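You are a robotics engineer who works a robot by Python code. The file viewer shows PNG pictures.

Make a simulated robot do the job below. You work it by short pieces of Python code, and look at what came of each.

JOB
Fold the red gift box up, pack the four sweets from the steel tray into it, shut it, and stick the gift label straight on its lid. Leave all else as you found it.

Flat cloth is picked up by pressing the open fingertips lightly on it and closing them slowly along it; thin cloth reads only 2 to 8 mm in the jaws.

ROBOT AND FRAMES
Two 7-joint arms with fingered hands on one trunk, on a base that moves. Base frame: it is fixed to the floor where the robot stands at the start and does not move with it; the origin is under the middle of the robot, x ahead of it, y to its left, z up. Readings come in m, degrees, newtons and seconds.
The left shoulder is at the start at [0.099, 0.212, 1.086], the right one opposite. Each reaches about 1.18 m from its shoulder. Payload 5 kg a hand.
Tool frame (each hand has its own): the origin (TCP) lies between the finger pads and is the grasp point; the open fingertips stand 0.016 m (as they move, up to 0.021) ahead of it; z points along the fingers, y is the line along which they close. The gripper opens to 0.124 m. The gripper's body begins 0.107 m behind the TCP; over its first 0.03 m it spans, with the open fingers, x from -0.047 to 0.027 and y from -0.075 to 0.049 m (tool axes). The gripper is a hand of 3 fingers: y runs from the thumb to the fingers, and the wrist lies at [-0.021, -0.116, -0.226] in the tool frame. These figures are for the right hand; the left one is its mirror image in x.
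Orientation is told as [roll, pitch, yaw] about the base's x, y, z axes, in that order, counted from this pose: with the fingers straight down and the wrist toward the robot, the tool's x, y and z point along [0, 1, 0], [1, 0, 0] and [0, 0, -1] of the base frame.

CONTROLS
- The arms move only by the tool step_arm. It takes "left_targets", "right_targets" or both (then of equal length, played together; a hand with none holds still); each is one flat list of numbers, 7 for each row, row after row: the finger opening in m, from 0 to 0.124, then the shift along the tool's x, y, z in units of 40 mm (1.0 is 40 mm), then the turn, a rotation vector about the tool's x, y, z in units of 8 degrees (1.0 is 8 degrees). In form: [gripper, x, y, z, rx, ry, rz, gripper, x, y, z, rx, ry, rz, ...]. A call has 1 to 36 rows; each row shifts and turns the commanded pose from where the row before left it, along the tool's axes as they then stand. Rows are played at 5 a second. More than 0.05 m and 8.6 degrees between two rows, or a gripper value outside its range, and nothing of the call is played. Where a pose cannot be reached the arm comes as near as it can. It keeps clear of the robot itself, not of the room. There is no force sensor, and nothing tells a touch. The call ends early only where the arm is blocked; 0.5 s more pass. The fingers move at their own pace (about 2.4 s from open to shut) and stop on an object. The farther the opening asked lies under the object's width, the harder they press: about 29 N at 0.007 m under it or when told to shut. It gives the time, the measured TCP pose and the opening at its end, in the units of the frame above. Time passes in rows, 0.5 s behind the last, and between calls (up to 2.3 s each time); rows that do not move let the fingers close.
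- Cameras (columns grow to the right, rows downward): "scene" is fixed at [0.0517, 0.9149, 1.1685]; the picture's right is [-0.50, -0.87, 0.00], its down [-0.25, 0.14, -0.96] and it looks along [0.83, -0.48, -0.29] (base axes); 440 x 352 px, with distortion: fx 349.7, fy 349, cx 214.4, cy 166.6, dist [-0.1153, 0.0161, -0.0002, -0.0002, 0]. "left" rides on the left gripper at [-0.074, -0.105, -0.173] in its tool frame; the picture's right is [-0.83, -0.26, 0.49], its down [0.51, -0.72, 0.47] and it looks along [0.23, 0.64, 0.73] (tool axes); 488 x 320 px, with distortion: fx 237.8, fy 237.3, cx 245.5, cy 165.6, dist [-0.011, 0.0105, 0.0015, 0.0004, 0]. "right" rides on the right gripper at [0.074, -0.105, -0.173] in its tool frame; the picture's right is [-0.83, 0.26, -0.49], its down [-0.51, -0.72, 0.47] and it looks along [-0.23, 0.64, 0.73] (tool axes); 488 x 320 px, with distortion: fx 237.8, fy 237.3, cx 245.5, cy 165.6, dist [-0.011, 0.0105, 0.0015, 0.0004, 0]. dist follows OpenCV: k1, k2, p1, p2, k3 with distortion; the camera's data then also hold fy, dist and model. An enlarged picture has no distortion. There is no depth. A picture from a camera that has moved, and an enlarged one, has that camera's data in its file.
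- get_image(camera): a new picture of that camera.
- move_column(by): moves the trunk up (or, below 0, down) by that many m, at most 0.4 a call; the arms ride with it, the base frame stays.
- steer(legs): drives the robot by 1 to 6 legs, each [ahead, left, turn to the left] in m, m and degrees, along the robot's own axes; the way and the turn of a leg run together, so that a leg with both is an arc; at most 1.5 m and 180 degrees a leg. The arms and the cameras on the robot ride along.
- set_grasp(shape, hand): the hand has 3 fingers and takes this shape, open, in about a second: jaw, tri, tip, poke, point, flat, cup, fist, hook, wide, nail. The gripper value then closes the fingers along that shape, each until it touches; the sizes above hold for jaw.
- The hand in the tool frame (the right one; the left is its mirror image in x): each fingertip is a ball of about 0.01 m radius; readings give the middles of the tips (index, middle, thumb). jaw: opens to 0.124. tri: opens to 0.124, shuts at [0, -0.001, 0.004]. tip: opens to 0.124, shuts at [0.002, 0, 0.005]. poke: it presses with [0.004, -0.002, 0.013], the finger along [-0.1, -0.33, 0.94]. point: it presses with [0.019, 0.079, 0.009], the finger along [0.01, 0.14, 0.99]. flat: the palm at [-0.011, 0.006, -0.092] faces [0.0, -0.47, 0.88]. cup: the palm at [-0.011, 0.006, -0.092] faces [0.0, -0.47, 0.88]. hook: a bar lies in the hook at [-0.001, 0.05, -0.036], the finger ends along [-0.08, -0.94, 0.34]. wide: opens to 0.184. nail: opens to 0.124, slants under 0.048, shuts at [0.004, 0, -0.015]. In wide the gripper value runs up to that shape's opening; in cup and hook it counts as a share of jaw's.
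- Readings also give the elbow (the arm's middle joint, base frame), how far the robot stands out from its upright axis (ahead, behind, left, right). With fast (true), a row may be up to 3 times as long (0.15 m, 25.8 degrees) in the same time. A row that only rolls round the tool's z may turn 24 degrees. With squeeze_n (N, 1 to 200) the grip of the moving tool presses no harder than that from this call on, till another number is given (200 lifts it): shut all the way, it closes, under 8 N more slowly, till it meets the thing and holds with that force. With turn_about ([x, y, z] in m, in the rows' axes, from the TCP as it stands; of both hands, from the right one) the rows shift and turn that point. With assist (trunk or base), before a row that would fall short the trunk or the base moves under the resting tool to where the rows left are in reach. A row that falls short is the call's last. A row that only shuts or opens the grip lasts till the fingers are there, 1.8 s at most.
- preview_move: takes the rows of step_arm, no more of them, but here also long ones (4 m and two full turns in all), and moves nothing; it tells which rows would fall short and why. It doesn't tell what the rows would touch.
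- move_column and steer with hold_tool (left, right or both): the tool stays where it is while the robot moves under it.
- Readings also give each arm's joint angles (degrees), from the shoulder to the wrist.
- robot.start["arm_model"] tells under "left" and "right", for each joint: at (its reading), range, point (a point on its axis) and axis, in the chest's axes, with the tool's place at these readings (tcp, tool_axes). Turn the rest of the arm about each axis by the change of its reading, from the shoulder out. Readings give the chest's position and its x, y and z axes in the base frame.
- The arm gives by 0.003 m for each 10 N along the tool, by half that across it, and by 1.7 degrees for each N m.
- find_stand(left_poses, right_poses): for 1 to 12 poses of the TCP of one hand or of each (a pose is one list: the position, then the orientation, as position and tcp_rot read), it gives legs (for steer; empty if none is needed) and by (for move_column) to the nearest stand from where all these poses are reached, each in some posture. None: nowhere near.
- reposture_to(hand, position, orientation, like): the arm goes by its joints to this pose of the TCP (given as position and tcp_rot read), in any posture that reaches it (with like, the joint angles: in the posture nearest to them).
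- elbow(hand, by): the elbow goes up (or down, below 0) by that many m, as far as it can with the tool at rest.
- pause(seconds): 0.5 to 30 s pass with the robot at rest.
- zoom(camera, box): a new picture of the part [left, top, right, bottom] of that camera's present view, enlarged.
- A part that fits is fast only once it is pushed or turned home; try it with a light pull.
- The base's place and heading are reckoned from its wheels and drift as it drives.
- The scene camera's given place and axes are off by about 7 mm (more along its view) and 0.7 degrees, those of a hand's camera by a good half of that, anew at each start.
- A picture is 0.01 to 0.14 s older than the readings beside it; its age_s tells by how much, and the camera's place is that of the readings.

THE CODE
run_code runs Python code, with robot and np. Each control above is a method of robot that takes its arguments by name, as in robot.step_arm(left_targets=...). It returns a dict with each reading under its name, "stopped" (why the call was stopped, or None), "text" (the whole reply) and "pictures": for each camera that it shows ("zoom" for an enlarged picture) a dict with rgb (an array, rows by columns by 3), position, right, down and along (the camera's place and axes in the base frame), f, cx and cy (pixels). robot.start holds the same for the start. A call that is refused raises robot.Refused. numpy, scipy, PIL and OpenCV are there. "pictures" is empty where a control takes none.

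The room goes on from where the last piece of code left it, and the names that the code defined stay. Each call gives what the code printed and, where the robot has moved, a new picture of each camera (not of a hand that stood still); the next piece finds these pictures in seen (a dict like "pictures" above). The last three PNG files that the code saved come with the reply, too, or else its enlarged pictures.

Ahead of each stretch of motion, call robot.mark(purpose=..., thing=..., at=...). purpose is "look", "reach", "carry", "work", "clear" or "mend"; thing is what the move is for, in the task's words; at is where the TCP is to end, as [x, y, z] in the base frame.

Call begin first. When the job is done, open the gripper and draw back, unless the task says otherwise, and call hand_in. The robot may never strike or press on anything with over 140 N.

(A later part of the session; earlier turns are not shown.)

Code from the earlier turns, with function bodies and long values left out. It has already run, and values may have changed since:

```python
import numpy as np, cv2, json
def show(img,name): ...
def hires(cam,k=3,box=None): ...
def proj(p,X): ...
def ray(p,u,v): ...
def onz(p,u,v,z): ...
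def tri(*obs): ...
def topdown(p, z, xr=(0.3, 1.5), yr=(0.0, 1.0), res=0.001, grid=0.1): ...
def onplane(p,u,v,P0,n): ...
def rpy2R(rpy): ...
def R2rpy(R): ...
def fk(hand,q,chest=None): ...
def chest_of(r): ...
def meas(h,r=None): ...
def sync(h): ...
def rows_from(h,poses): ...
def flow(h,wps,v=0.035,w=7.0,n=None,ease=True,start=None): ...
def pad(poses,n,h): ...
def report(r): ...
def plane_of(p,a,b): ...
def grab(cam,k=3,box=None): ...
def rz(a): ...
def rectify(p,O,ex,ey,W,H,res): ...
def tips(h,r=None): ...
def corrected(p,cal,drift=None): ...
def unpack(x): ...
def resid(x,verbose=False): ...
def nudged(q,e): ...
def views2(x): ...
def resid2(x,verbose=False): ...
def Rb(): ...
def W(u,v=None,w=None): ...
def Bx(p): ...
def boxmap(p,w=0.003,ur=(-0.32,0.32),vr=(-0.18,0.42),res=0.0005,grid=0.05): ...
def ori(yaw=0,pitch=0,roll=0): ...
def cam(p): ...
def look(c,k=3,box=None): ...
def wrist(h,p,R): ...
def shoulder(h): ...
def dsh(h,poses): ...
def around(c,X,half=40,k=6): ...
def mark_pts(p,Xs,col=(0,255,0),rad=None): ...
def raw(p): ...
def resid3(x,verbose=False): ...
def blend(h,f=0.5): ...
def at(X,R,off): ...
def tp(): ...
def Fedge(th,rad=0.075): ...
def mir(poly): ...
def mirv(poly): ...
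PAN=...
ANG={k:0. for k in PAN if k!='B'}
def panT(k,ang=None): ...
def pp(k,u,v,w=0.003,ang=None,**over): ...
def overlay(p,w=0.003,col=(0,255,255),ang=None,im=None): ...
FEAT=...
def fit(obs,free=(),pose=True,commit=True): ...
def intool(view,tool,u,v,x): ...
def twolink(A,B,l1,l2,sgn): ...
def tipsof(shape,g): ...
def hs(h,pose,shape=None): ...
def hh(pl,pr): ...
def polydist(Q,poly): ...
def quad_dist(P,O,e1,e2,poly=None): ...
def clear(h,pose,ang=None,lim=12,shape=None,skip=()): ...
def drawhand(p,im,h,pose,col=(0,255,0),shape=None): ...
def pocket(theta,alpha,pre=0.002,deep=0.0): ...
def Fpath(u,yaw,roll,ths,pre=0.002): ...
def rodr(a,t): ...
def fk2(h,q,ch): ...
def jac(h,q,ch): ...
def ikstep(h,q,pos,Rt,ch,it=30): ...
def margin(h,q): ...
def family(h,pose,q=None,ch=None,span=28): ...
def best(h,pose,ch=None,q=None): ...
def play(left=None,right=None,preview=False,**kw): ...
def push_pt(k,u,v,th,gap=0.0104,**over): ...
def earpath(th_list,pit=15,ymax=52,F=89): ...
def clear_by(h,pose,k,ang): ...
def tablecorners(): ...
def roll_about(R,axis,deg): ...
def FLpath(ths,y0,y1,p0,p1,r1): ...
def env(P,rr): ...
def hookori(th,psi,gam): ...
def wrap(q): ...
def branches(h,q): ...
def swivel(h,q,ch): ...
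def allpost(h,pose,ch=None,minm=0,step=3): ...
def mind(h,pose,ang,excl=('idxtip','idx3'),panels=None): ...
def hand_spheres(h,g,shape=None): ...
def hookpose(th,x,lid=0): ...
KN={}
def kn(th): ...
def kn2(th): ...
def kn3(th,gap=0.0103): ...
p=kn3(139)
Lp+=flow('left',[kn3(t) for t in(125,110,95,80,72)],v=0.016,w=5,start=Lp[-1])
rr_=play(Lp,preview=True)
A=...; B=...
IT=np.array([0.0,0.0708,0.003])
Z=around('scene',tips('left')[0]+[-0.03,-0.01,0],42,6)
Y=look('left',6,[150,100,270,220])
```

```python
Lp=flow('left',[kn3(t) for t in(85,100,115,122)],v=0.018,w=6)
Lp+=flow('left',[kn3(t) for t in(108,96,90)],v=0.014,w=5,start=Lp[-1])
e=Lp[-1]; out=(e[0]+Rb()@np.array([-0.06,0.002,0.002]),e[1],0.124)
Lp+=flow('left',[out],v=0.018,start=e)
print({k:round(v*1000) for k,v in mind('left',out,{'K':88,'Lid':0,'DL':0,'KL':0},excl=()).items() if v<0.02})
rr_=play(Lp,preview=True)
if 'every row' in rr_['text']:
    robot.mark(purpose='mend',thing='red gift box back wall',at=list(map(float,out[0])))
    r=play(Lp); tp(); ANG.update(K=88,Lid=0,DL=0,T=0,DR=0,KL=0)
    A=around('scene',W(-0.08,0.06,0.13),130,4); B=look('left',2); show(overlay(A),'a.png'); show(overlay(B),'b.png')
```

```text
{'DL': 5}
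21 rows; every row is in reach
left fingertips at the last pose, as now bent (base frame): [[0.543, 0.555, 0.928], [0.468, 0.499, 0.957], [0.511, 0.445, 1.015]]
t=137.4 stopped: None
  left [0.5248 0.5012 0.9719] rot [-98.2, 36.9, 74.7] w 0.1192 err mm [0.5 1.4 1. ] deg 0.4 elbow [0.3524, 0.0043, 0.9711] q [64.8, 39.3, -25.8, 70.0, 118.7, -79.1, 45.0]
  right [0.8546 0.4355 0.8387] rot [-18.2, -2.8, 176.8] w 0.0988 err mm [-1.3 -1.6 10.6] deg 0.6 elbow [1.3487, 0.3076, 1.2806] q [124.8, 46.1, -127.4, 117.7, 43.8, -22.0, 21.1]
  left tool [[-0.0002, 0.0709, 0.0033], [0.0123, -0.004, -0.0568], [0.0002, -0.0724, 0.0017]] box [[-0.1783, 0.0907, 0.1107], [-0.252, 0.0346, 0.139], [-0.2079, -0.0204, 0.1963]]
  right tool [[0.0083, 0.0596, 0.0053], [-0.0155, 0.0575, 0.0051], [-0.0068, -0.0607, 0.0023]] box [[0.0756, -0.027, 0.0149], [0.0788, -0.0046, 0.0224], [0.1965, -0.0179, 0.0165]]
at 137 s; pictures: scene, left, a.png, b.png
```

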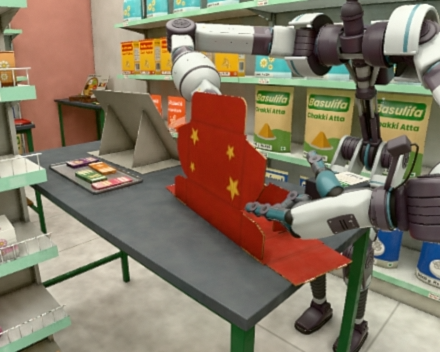

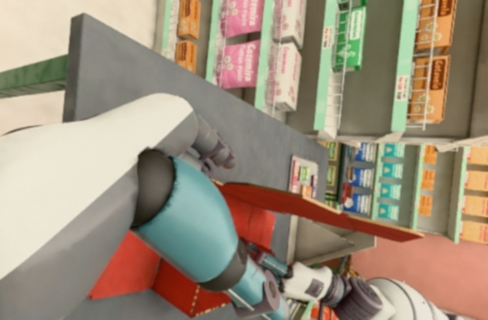

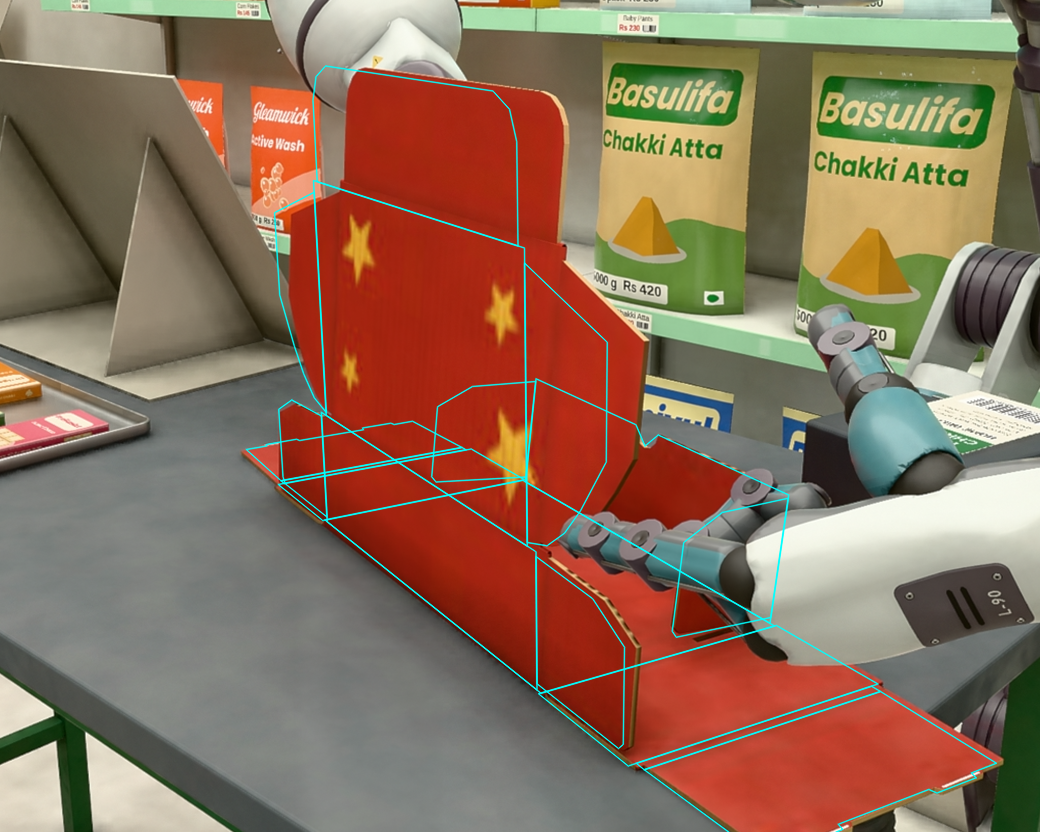

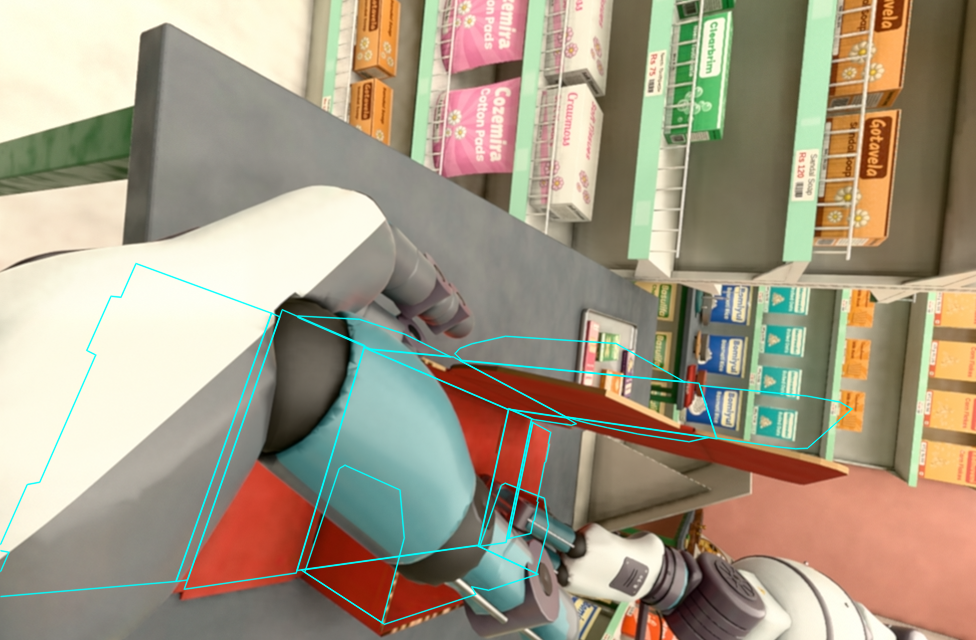

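```python
import inspect
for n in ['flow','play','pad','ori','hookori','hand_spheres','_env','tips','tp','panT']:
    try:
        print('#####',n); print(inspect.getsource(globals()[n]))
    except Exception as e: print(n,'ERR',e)
print(PAN); print(FEAT)
vs=around('scene',W(0,0.08,0.15),half=110,k=5); show(overlay(vs),'a.png')
vl=look('left',3); show(overlay(vl),'b.png')
vr=look('right',3); show(overlay(vr),'c.png')
```

```text
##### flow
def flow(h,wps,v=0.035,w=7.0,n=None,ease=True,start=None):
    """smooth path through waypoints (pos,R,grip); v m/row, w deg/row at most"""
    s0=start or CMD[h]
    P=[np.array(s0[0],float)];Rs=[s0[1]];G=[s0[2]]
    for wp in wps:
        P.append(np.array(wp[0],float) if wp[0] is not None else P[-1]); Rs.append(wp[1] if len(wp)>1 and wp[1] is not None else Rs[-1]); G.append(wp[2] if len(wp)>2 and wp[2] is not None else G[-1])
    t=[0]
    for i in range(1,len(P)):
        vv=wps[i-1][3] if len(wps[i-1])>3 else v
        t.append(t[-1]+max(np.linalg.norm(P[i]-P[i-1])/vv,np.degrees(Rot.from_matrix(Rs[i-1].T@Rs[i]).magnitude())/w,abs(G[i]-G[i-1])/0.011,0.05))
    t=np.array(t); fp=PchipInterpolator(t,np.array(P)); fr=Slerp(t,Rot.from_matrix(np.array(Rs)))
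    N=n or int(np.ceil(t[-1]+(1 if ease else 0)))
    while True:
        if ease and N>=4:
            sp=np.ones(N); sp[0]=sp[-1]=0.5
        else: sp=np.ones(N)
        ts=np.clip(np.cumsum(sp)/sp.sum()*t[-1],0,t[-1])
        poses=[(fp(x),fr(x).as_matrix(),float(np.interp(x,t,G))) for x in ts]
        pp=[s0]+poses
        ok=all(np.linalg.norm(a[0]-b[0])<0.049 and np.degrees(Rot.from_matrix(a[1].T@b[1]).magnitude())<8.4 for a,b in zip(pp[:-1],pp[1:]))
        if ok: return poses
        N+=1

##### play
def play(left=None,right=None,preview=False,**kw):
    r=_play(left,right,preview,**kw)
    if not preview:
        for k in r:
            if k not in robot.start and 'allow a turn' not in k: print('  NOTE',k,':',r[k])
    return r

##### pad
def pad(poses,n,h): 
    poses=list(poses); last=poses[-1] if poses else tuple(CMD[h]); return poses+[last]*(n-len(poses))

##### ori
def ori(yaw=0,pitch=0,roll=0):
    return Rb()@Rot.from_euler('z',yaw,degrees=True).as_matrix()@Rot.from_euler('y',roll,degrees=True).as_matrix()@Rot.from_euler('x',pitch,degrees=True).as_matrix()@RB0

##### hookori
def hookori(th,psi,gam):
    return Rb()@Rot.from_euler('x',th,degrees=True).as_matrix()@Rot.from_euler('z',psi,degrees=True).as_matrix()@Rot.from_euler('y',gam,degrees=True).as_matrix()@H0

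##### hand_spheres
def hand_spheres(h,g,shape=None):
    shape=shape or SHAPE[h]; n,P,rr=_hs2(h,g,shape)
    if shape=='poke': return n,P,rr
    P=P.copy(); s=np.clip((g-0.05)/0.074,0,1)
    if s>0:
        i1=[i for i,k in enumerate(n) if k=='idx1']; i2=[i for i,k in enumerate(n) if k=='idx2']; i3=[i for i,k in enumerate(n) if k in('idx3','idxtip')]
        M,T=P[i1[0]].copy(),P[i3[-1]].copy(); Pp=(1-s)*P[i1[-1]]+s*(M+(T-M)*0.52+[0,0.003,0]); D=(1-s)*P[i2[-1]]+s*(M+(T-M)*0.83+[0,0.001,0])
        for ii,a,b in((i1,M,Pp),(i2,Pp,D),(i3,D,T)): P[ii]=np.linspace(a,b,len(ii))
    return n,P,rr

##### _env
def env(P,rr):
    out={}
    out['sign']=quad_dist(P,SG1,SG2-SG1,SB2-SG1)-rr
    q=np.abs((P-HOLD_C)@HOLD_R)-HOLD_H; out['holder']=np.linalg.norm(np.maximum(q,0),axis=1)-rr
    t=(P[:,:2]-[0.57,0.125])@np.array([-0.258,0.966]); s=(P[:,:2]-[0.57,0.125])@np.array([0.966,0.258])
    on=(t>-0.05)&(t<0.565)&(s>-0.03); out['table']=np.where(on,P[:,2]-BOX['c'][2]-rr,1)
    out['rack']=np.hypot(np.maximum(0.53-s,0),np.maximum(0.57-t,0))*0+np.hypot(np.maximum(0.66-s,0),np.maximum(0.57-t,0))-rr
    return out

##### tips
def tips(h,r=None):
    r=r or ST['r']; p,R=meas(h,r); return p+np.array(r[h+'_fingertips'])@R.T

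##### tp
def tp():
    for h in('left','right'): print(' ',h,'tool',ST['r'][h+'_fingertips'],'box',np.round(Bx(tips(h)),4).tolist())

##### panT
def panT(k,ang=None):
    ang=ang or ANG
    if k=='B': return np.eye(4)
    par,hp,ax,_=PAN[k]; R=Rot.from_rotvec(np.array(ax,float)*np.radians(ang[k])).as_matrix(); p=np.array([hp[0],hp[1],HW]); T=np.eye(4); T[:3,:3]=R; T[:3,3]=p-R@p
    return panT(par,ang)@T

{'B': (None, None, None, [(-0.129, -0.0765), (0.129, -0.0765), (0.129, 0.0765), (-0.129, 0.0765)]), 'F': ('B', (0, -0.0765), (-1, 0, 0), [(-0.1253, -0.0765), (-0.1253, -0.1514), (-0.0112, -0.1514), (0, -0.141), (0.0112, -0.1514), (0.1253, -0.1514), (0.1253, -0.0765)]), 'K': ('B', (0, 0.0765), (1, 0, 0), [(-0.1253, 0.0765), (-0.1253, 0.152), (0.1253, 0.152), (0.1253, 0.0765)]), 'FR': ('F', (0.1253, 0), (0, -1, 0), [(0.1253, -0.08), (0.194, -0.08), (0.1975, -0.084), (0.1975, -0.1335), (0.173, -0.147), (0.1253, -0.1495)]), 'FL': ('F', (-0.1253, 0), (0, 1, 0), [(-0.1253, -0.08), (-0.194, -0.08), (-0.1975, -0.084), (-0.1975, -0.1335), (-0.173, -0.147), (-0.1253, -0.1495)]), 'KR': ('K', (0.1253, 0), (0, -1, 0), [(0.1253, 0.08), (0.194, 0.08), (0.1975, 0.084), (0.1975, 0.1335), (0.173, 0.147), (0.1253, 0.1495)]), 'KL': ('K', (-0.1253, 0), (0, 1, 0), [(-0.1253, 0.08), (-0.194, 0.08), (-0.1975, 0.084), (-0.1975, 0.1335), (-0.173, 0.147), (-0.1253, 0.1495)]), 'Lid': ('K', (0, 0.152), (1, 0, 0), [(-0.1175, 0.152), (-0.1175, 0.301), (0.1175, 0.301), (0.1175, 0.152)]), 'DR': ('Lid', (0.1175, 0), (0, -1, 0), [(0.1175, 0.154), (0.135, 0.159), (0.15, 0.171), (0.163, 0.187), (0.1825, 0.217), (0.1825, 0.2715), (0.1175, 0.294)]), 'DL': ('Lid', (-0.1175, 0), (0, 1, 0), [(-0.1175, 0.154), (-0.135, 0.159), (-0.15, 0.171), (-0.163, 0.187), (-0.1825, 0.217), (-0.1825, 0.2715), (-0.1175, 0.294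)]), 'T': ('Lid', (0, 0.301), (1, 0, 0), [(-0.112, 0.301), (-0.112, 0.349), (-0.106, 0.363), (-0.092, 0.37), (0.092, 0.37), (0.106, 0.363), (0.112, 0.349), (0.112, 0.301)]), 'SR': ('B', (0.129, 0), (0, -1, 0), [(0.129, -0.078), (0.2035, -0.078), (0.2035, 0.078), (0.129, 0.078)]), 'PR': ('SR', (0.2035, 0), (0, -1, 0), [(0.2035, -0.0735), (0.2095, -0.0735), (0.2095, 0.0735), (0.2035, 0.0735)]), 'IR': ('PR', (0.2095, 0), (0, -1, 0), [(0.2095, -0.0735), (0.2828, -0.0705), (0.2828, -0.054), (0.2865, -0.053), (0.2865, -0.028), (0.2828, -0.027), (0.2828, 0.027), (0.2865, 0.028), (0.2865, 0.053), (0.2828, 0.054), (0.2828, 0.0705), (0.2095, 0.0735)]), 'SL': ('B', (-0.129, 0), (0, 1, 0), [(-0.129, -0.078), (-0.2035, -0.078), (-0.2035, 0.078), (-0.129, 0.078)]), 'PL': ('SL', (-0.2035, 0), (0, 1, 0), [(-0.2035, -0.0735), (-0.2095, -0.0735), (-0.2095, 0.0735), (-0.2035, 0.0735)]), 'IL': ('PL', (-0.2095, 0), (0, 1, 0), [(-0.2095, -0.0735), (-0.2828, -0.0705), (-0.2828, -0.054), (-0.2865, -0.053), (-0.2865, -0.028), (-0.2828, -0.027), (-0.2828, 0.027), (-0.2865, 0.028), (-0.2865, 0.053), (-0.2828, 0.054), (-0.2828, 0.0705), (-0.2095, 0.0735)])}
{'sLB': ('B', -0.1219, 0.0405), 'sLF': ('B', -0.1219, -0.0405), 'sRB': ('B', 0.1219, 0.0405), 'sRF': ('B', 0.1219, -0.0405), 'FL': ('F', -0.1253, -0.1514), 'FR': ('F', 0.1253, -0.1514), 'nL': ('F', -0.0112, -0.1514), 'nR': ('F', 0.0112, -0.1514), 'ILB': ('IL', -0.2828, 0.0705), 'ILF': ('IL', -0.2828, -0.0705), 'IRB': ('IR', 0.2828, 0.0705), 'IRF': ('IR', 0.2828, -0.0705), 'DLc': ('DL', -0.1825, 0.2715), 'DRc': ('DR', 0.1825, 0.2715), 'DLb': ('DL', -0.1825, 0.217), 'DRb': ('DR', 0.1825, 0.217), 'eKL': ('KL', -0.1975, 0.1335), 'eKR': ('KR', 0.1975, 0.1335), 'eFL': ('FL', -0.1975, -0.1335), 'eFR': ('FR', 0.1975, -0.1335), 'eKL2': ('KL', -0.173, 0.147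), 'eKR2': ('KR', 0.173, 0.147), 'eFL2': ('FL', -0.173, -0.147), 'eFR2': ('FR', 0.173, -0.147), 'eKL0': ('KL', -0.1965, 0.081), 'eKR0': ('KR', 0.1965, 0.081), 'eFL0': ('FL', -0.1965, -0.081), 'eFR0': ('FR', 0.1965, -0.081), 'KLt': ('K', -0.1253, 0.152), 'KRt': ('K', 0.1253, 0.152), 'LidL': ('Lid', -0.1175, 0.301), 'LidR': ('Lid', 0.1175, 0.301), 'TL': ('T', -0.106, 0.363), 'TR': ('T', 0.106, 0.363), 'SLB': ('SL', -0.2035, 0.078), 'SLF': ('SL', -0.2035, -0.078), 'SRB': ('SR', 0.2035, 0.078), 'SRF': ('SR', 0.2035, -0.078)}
at 137 s; pictures: a.png, b.png, c.png
```

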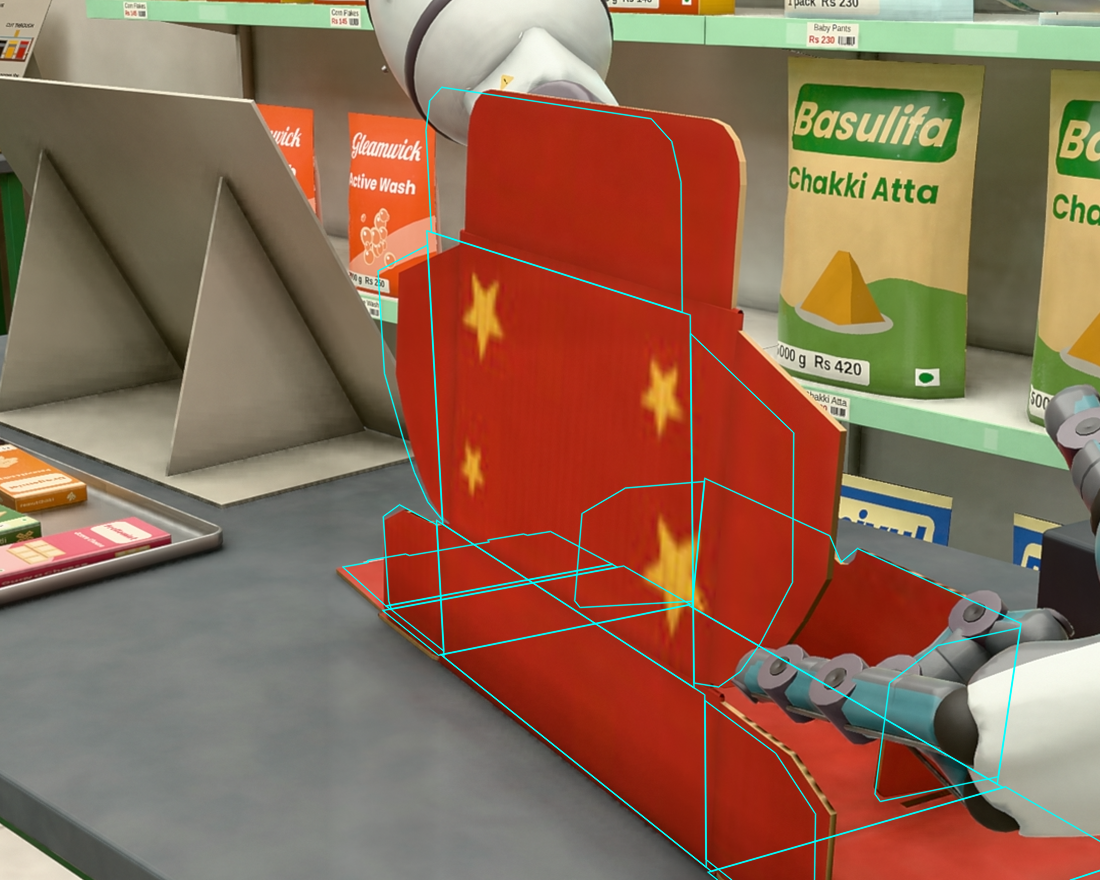

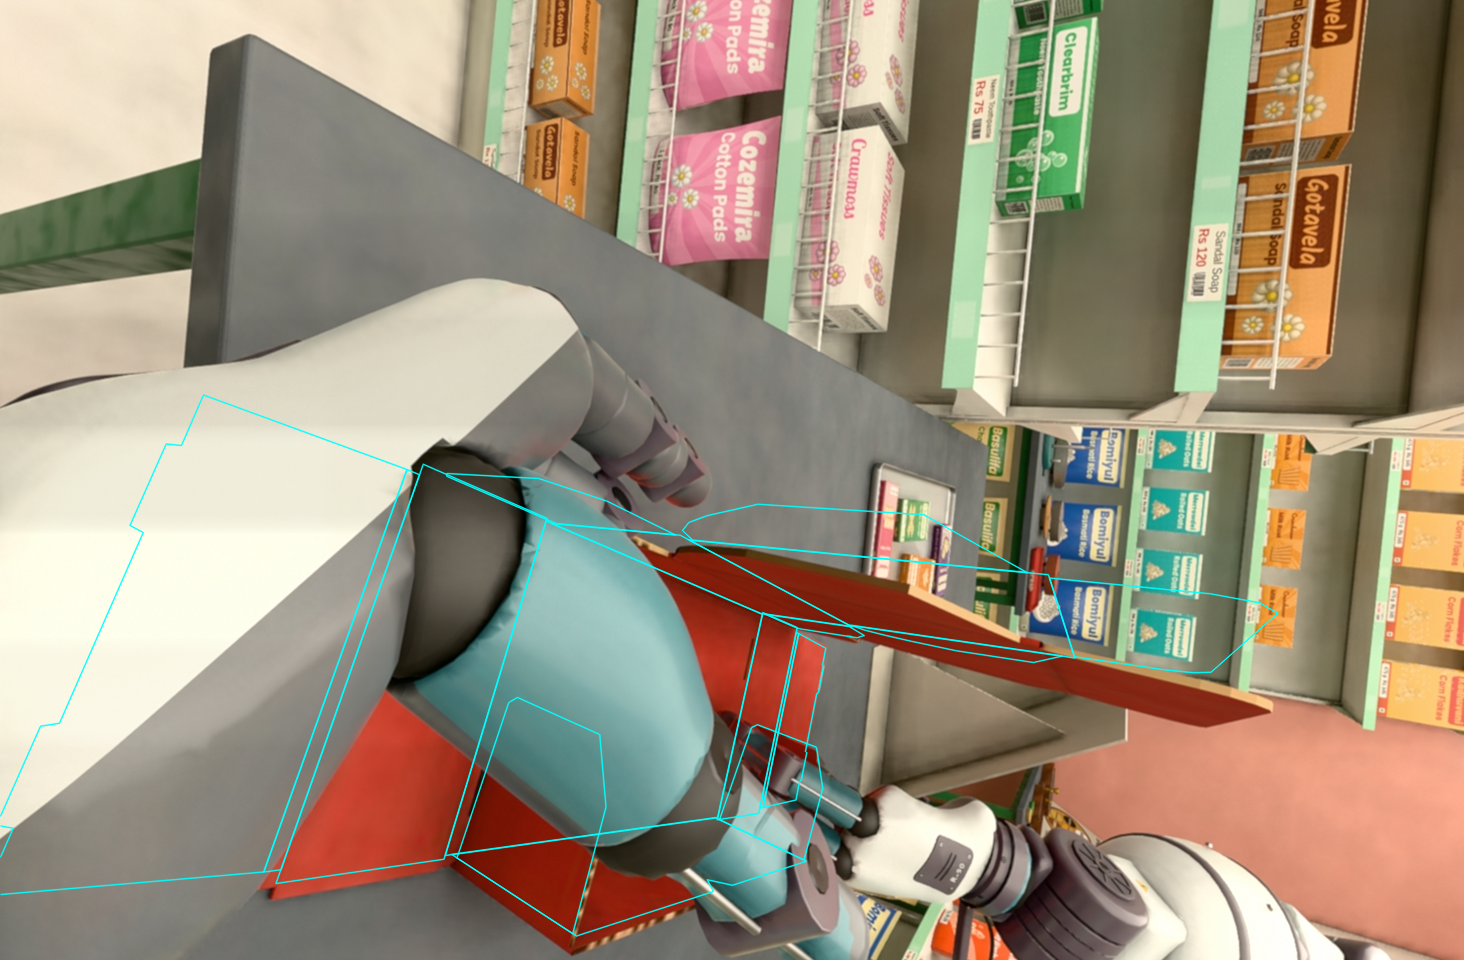

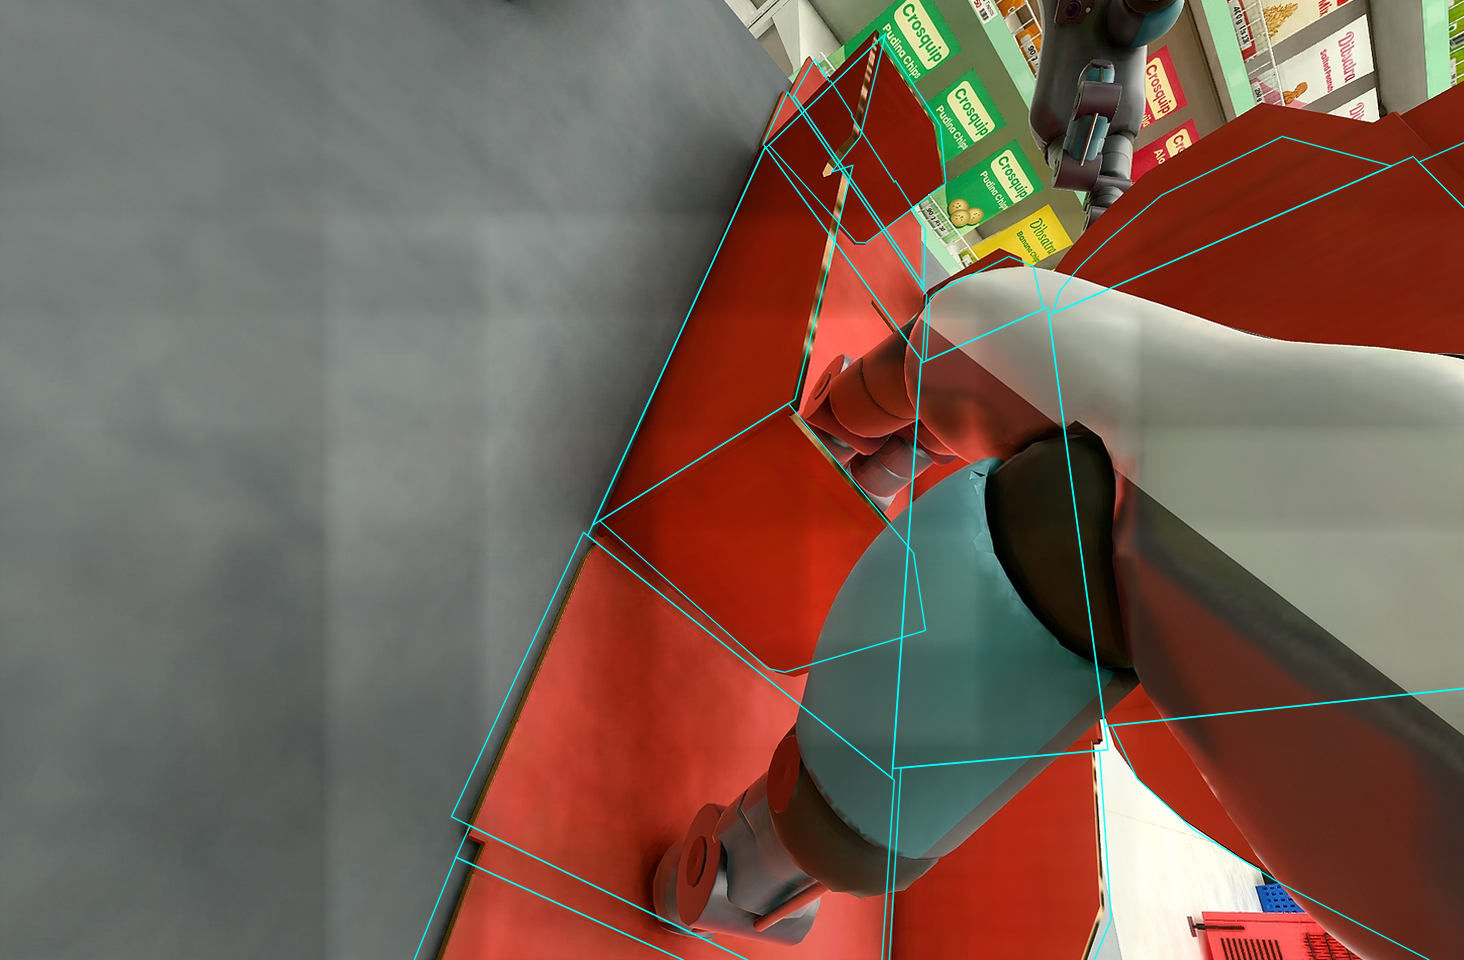

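```python
fit([(vs,('Lid',-0.1175,0.301,0.003),743,312),(vs,('Lid',0.1175,0.301,0.0),461,233),(vs,('DL',-0.1825,0.2715,0.003),847,430),(vs,('DR',0.1825,0.2715,0.0),399,266),
(vs,('KL',-0.1975,0.1335,0.003),835,813),(vs,('T',-0.112,0.349,0.003),746,165),(vs,('T',0.092,0.37,0.0),489,91),(vs,('KL',-0.1253,0.1495,0.003),727,699),
(vr,('DL',-0.1825,0.2715,0.003),1265,103),(vr,('Lid',-0.1175,0.301,0.003),1396,112),(vr,('KR',0.1975,0.1335,0.003),1098,908)],free=['K','Lid','T','DL','DR','KL','KR'],pose=False)
show(overlay(vs),'a.png'); show(overlay(vr),'b.png')
vz=around('scene',W(-0.125,0.0765,0.06),half=40,k=12); show(overlay(vz),'c.png')
```

```text
box [0.7194 0.4611 0.8191] -1.15 moved(box frame) mm [-0. -0.  0.] {'K': np.float64(83.3), 'Lid': np.float64(12.9), 'T': np.float64(-3.6), 'DL': np.float64(3.4), 'DR': np.float64(-3.7), 'KL': np.float64(3.5), 'KR': np.float64(25.8)}
 res [ 1.3  6.2  2.4  2.4  2.9 13.9  6.2 17.6  6.3  6.4 15.9] nudge mm [array([ 2.9,  3.9, -1.1]), array([11.8, -7. , -9.6])]
at 137 s; pictures: a.png, b.png, c.png
```

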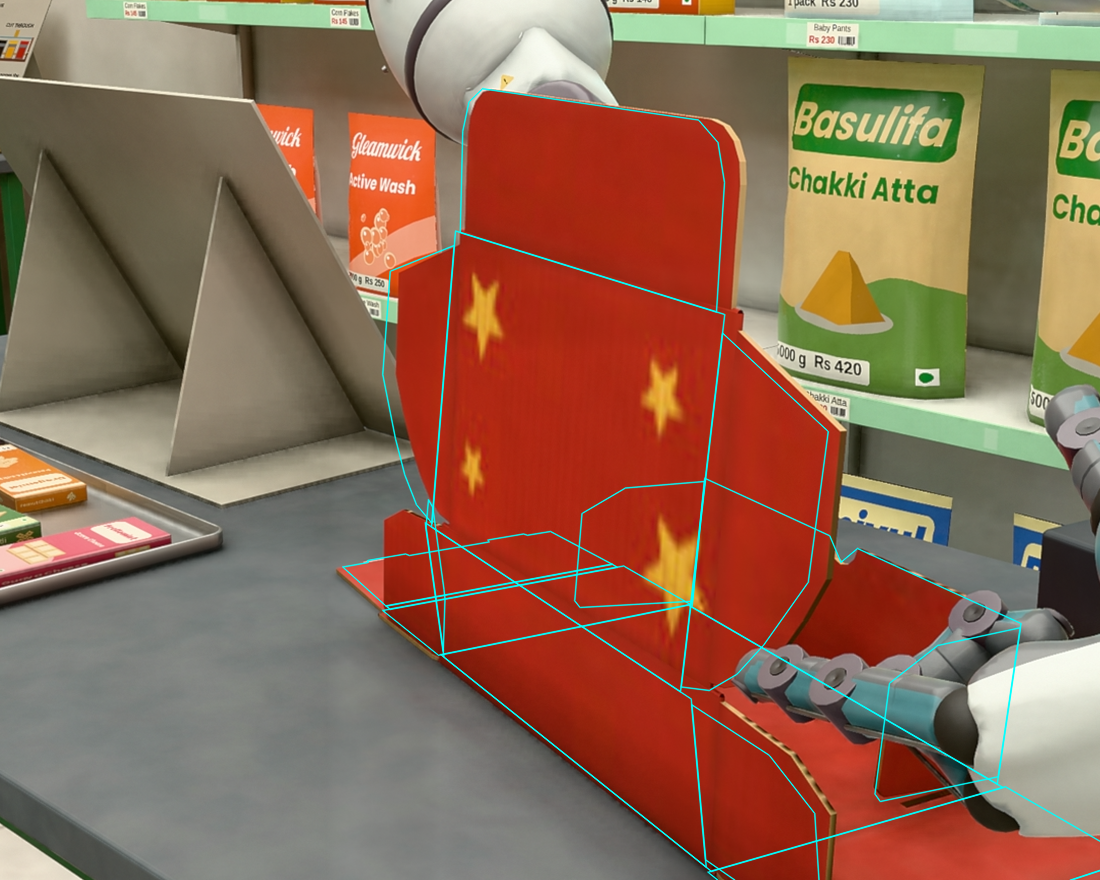

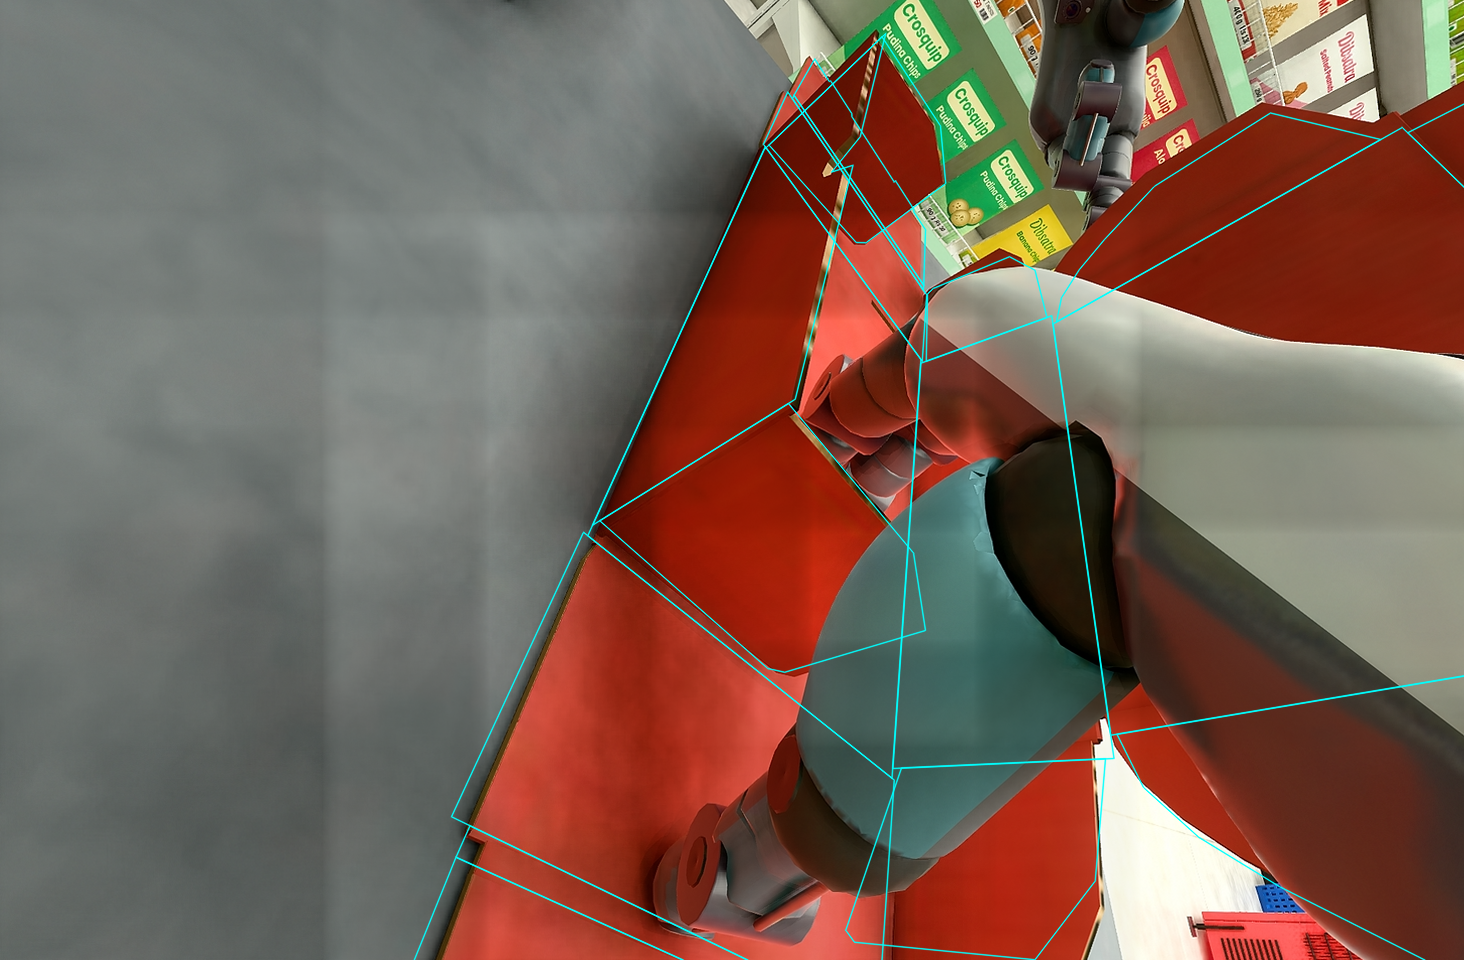

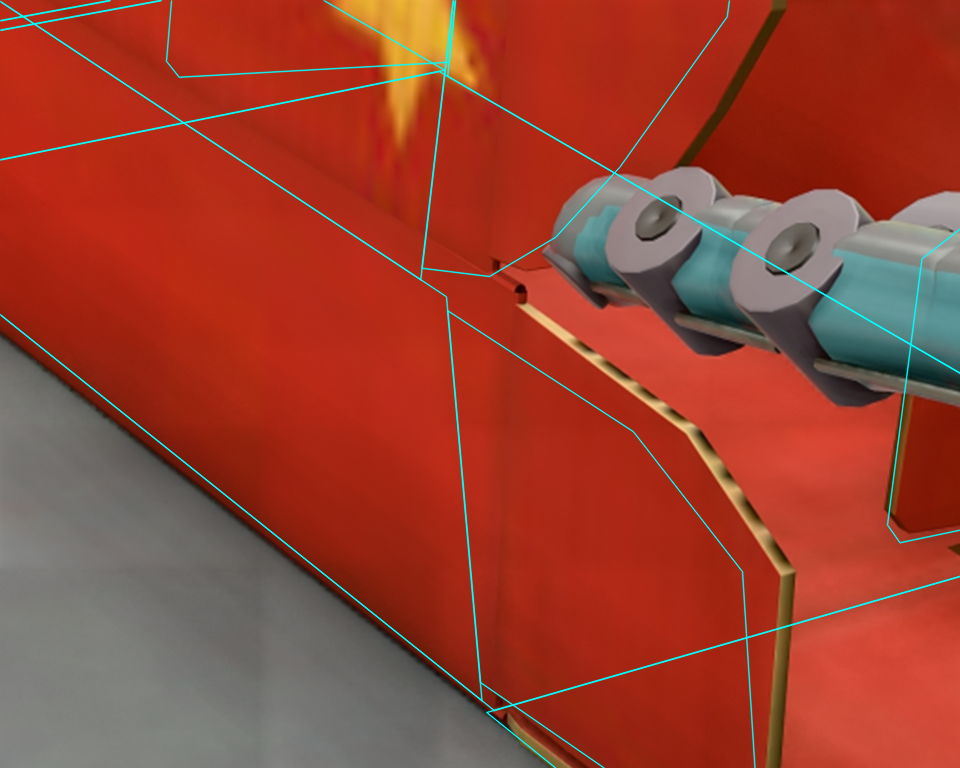

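```python
ANG.update(K=93,Lid=2,T=0,DL=0,DR=0,KL=0,KR=0)
fit([(vs,('Lid',-0.1175,0.301,0.003),743,312),(vs,('DL',-0.1825,0.2715,0.003),847,430),(vs,('DR',0.1825,0.2715,0.0),399,266),
(vz,('KL',-0.1975,0.1335,0.003),795,573),(vz,('KL',-0.173,0.147,0.003),700,429),(vz,('KL',-0.1253,0.1495,0.003),528,303),(vs,('T',-0.112,0.349,0.003),746,165),(vs,('T',0.092,0.37,0.0),489,91),
(vr,('DL',-0.1825,0.2715,0.003),1265,103),(vr,('Lid',-0.1175,0.301,0.003),1396,112),(vr,('KR',0.173,0.147,0.003),1098,908)],free=['K','Lid','T'],pose=False)
show(overlay(vs),'a.png'); show(overlay(vr),'b.png');show(overlay(vz),'c.png')
```

```text
box [0.7194 0.4611 0.8191] -1.15 moved(box frame) mm [-0. -0.  0.] {'K': np.float64(94.2), 'Lid': np.float64(-0.4), 'T': np.float64(-1.1)}
 res [ 3.1  7.3  9.   5.6  2.   2.8 12.9  6.7  1.2  0.9  0.8] nudge mm [array([ 0.8, -0. , -0.4]), array([1.2, 0.8, 0.9]), array([ 0.5, -0.5,  0.4])]
at 137 s; pictures: a.png, b.png, c.png
```

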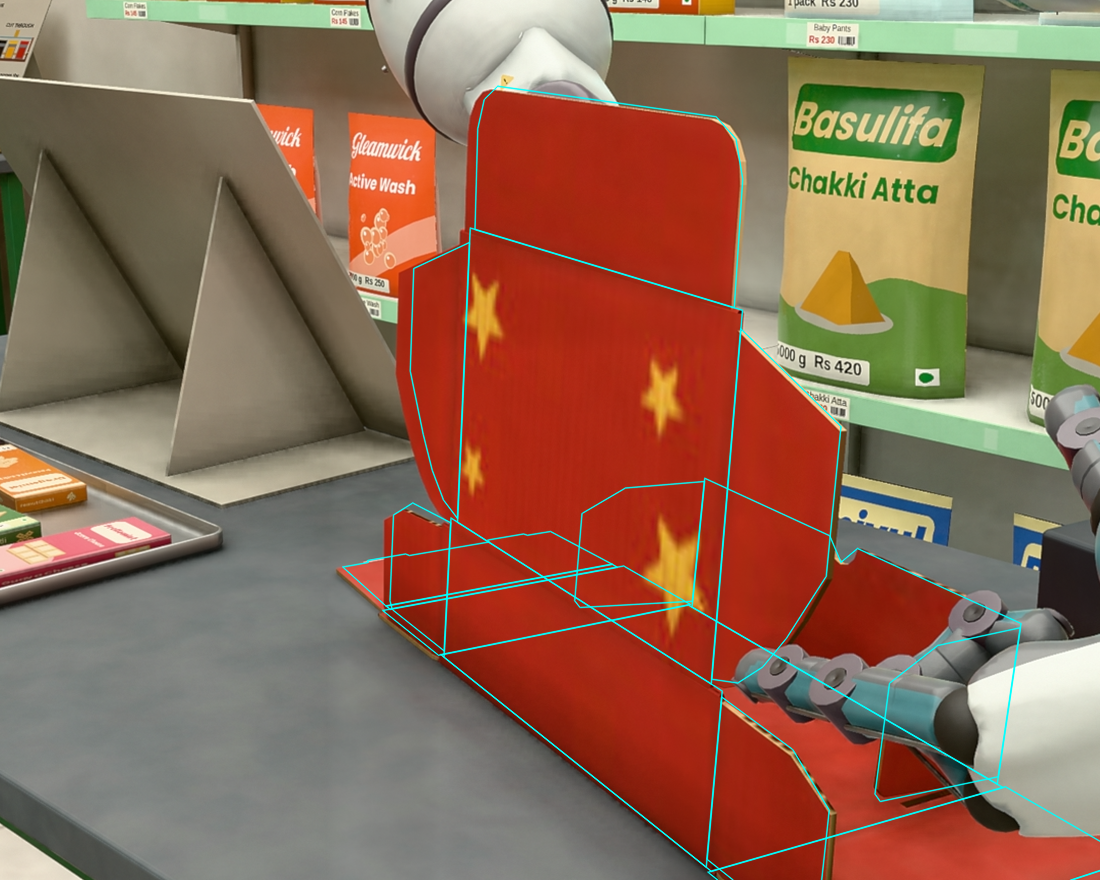

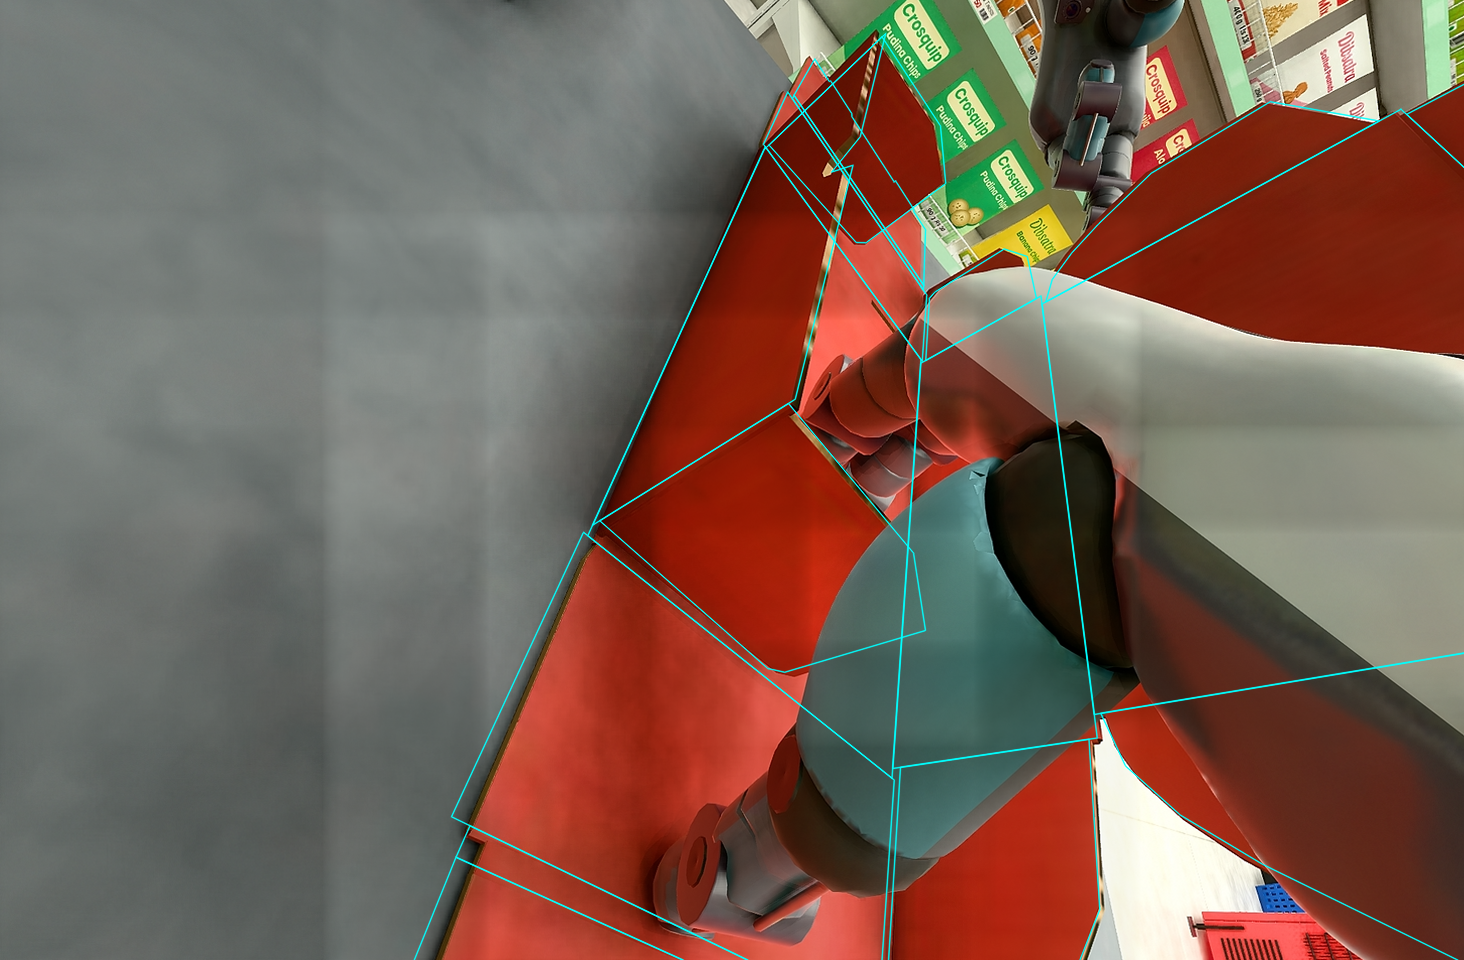

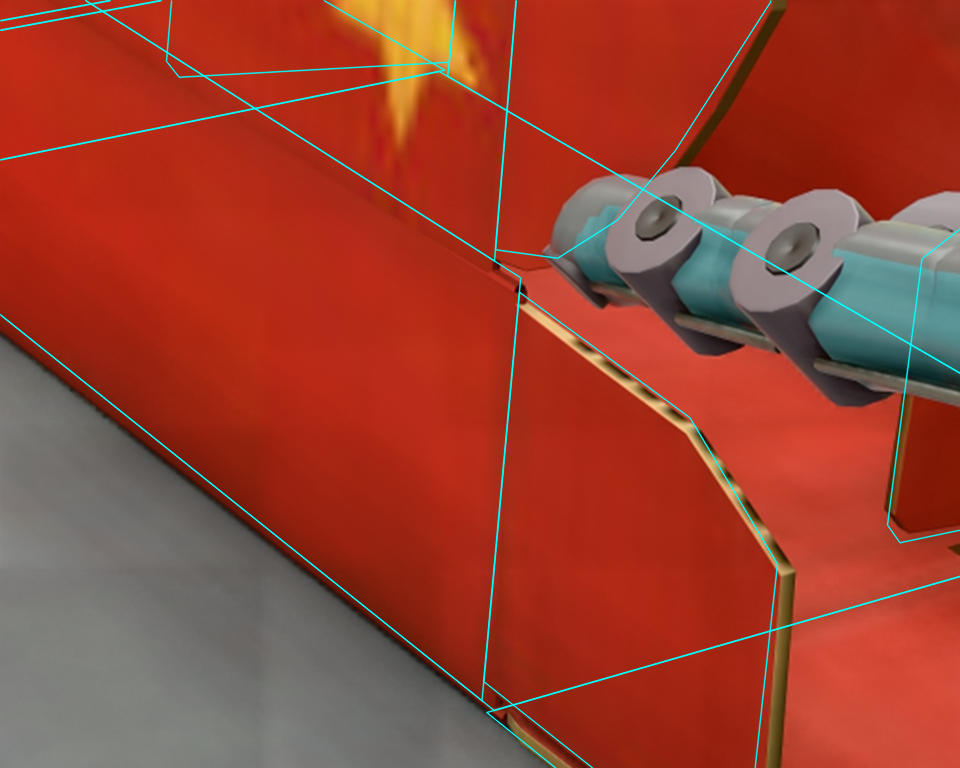

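```python
fit([(vs,('Lid',-0.1175,0.301,0.003),743,312),(vs,('DL',-0.1825,0.2715,0.003),847,430),(vs,('DR',0.1825,0.2715,0.0),399,266),(vs,('IR',0.2828,0.0705,0.003),337,569),
(vz,('KL',-0.1975,0.1335,0.003),795,573),(vz,('KL',-0.173,0.147,0.003),700,429),(vz,('KL',-0.1253,0.1495,0.003),528,303),(vs,('T',0.092,0.37,0.0),489,91),
(vr,('DL',-0.1825,0.2715,0.003),1265,103),(vr,('Lid',-0.1175,0.301,0.003),1396,112),(vr,('KR',0.173,0.147,0.003),1098,908),(vr,('SR',0.2035,-0.078,0.003),471,826),(vr,('SR',0.129,-0.078,0.003),596,546),(vr,('F',-0.1253,-0.1514,0.003),881,35),(vr,('F',0.1253,-0.1514,0.003),800,408),
(vl,('SL',-0.2035,-0.078,0.003),272,897),(vl,('F',-0.1253,-0.1514,0.0),573,952),(vl,('DL',-0.1825,0.2715,0.003),909,596),(vl,('DL',-0.1825,0.217,0.003),775,565)],free=['K','Lid','T','F'],pose=True)
show(overlay(vl),'a.png'); show(overlay(vr),'b.png');show(overlay(vz),'c.png')
```

```text
box [0.7185 0.4626 0.8191] -0.43 moved(box frame) mm [-0.9  1.5  0. ] {'K': np.float64(94.4), 'Lid': np.float64(-0.7), 'T': np.float64(-0.6), 'F': np.float64(84.0)}
 res [ 1.1  2.5  5.6  2.1  3.   2.9  0.9  3.7  0.6  0.9  3.2  0.4  5.   1.8  3.   6.7  6.3 10.  22.9] nudge mm [array([ 0. , -0.2,  0.4]), array([ 0.3, -0.1,  0.7]), array([ 0.3, -1.4,  0.9]), array([-1.8,  2.2, -3.3])]
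at 137 s; pictures: a.png, b.png, c.png
```

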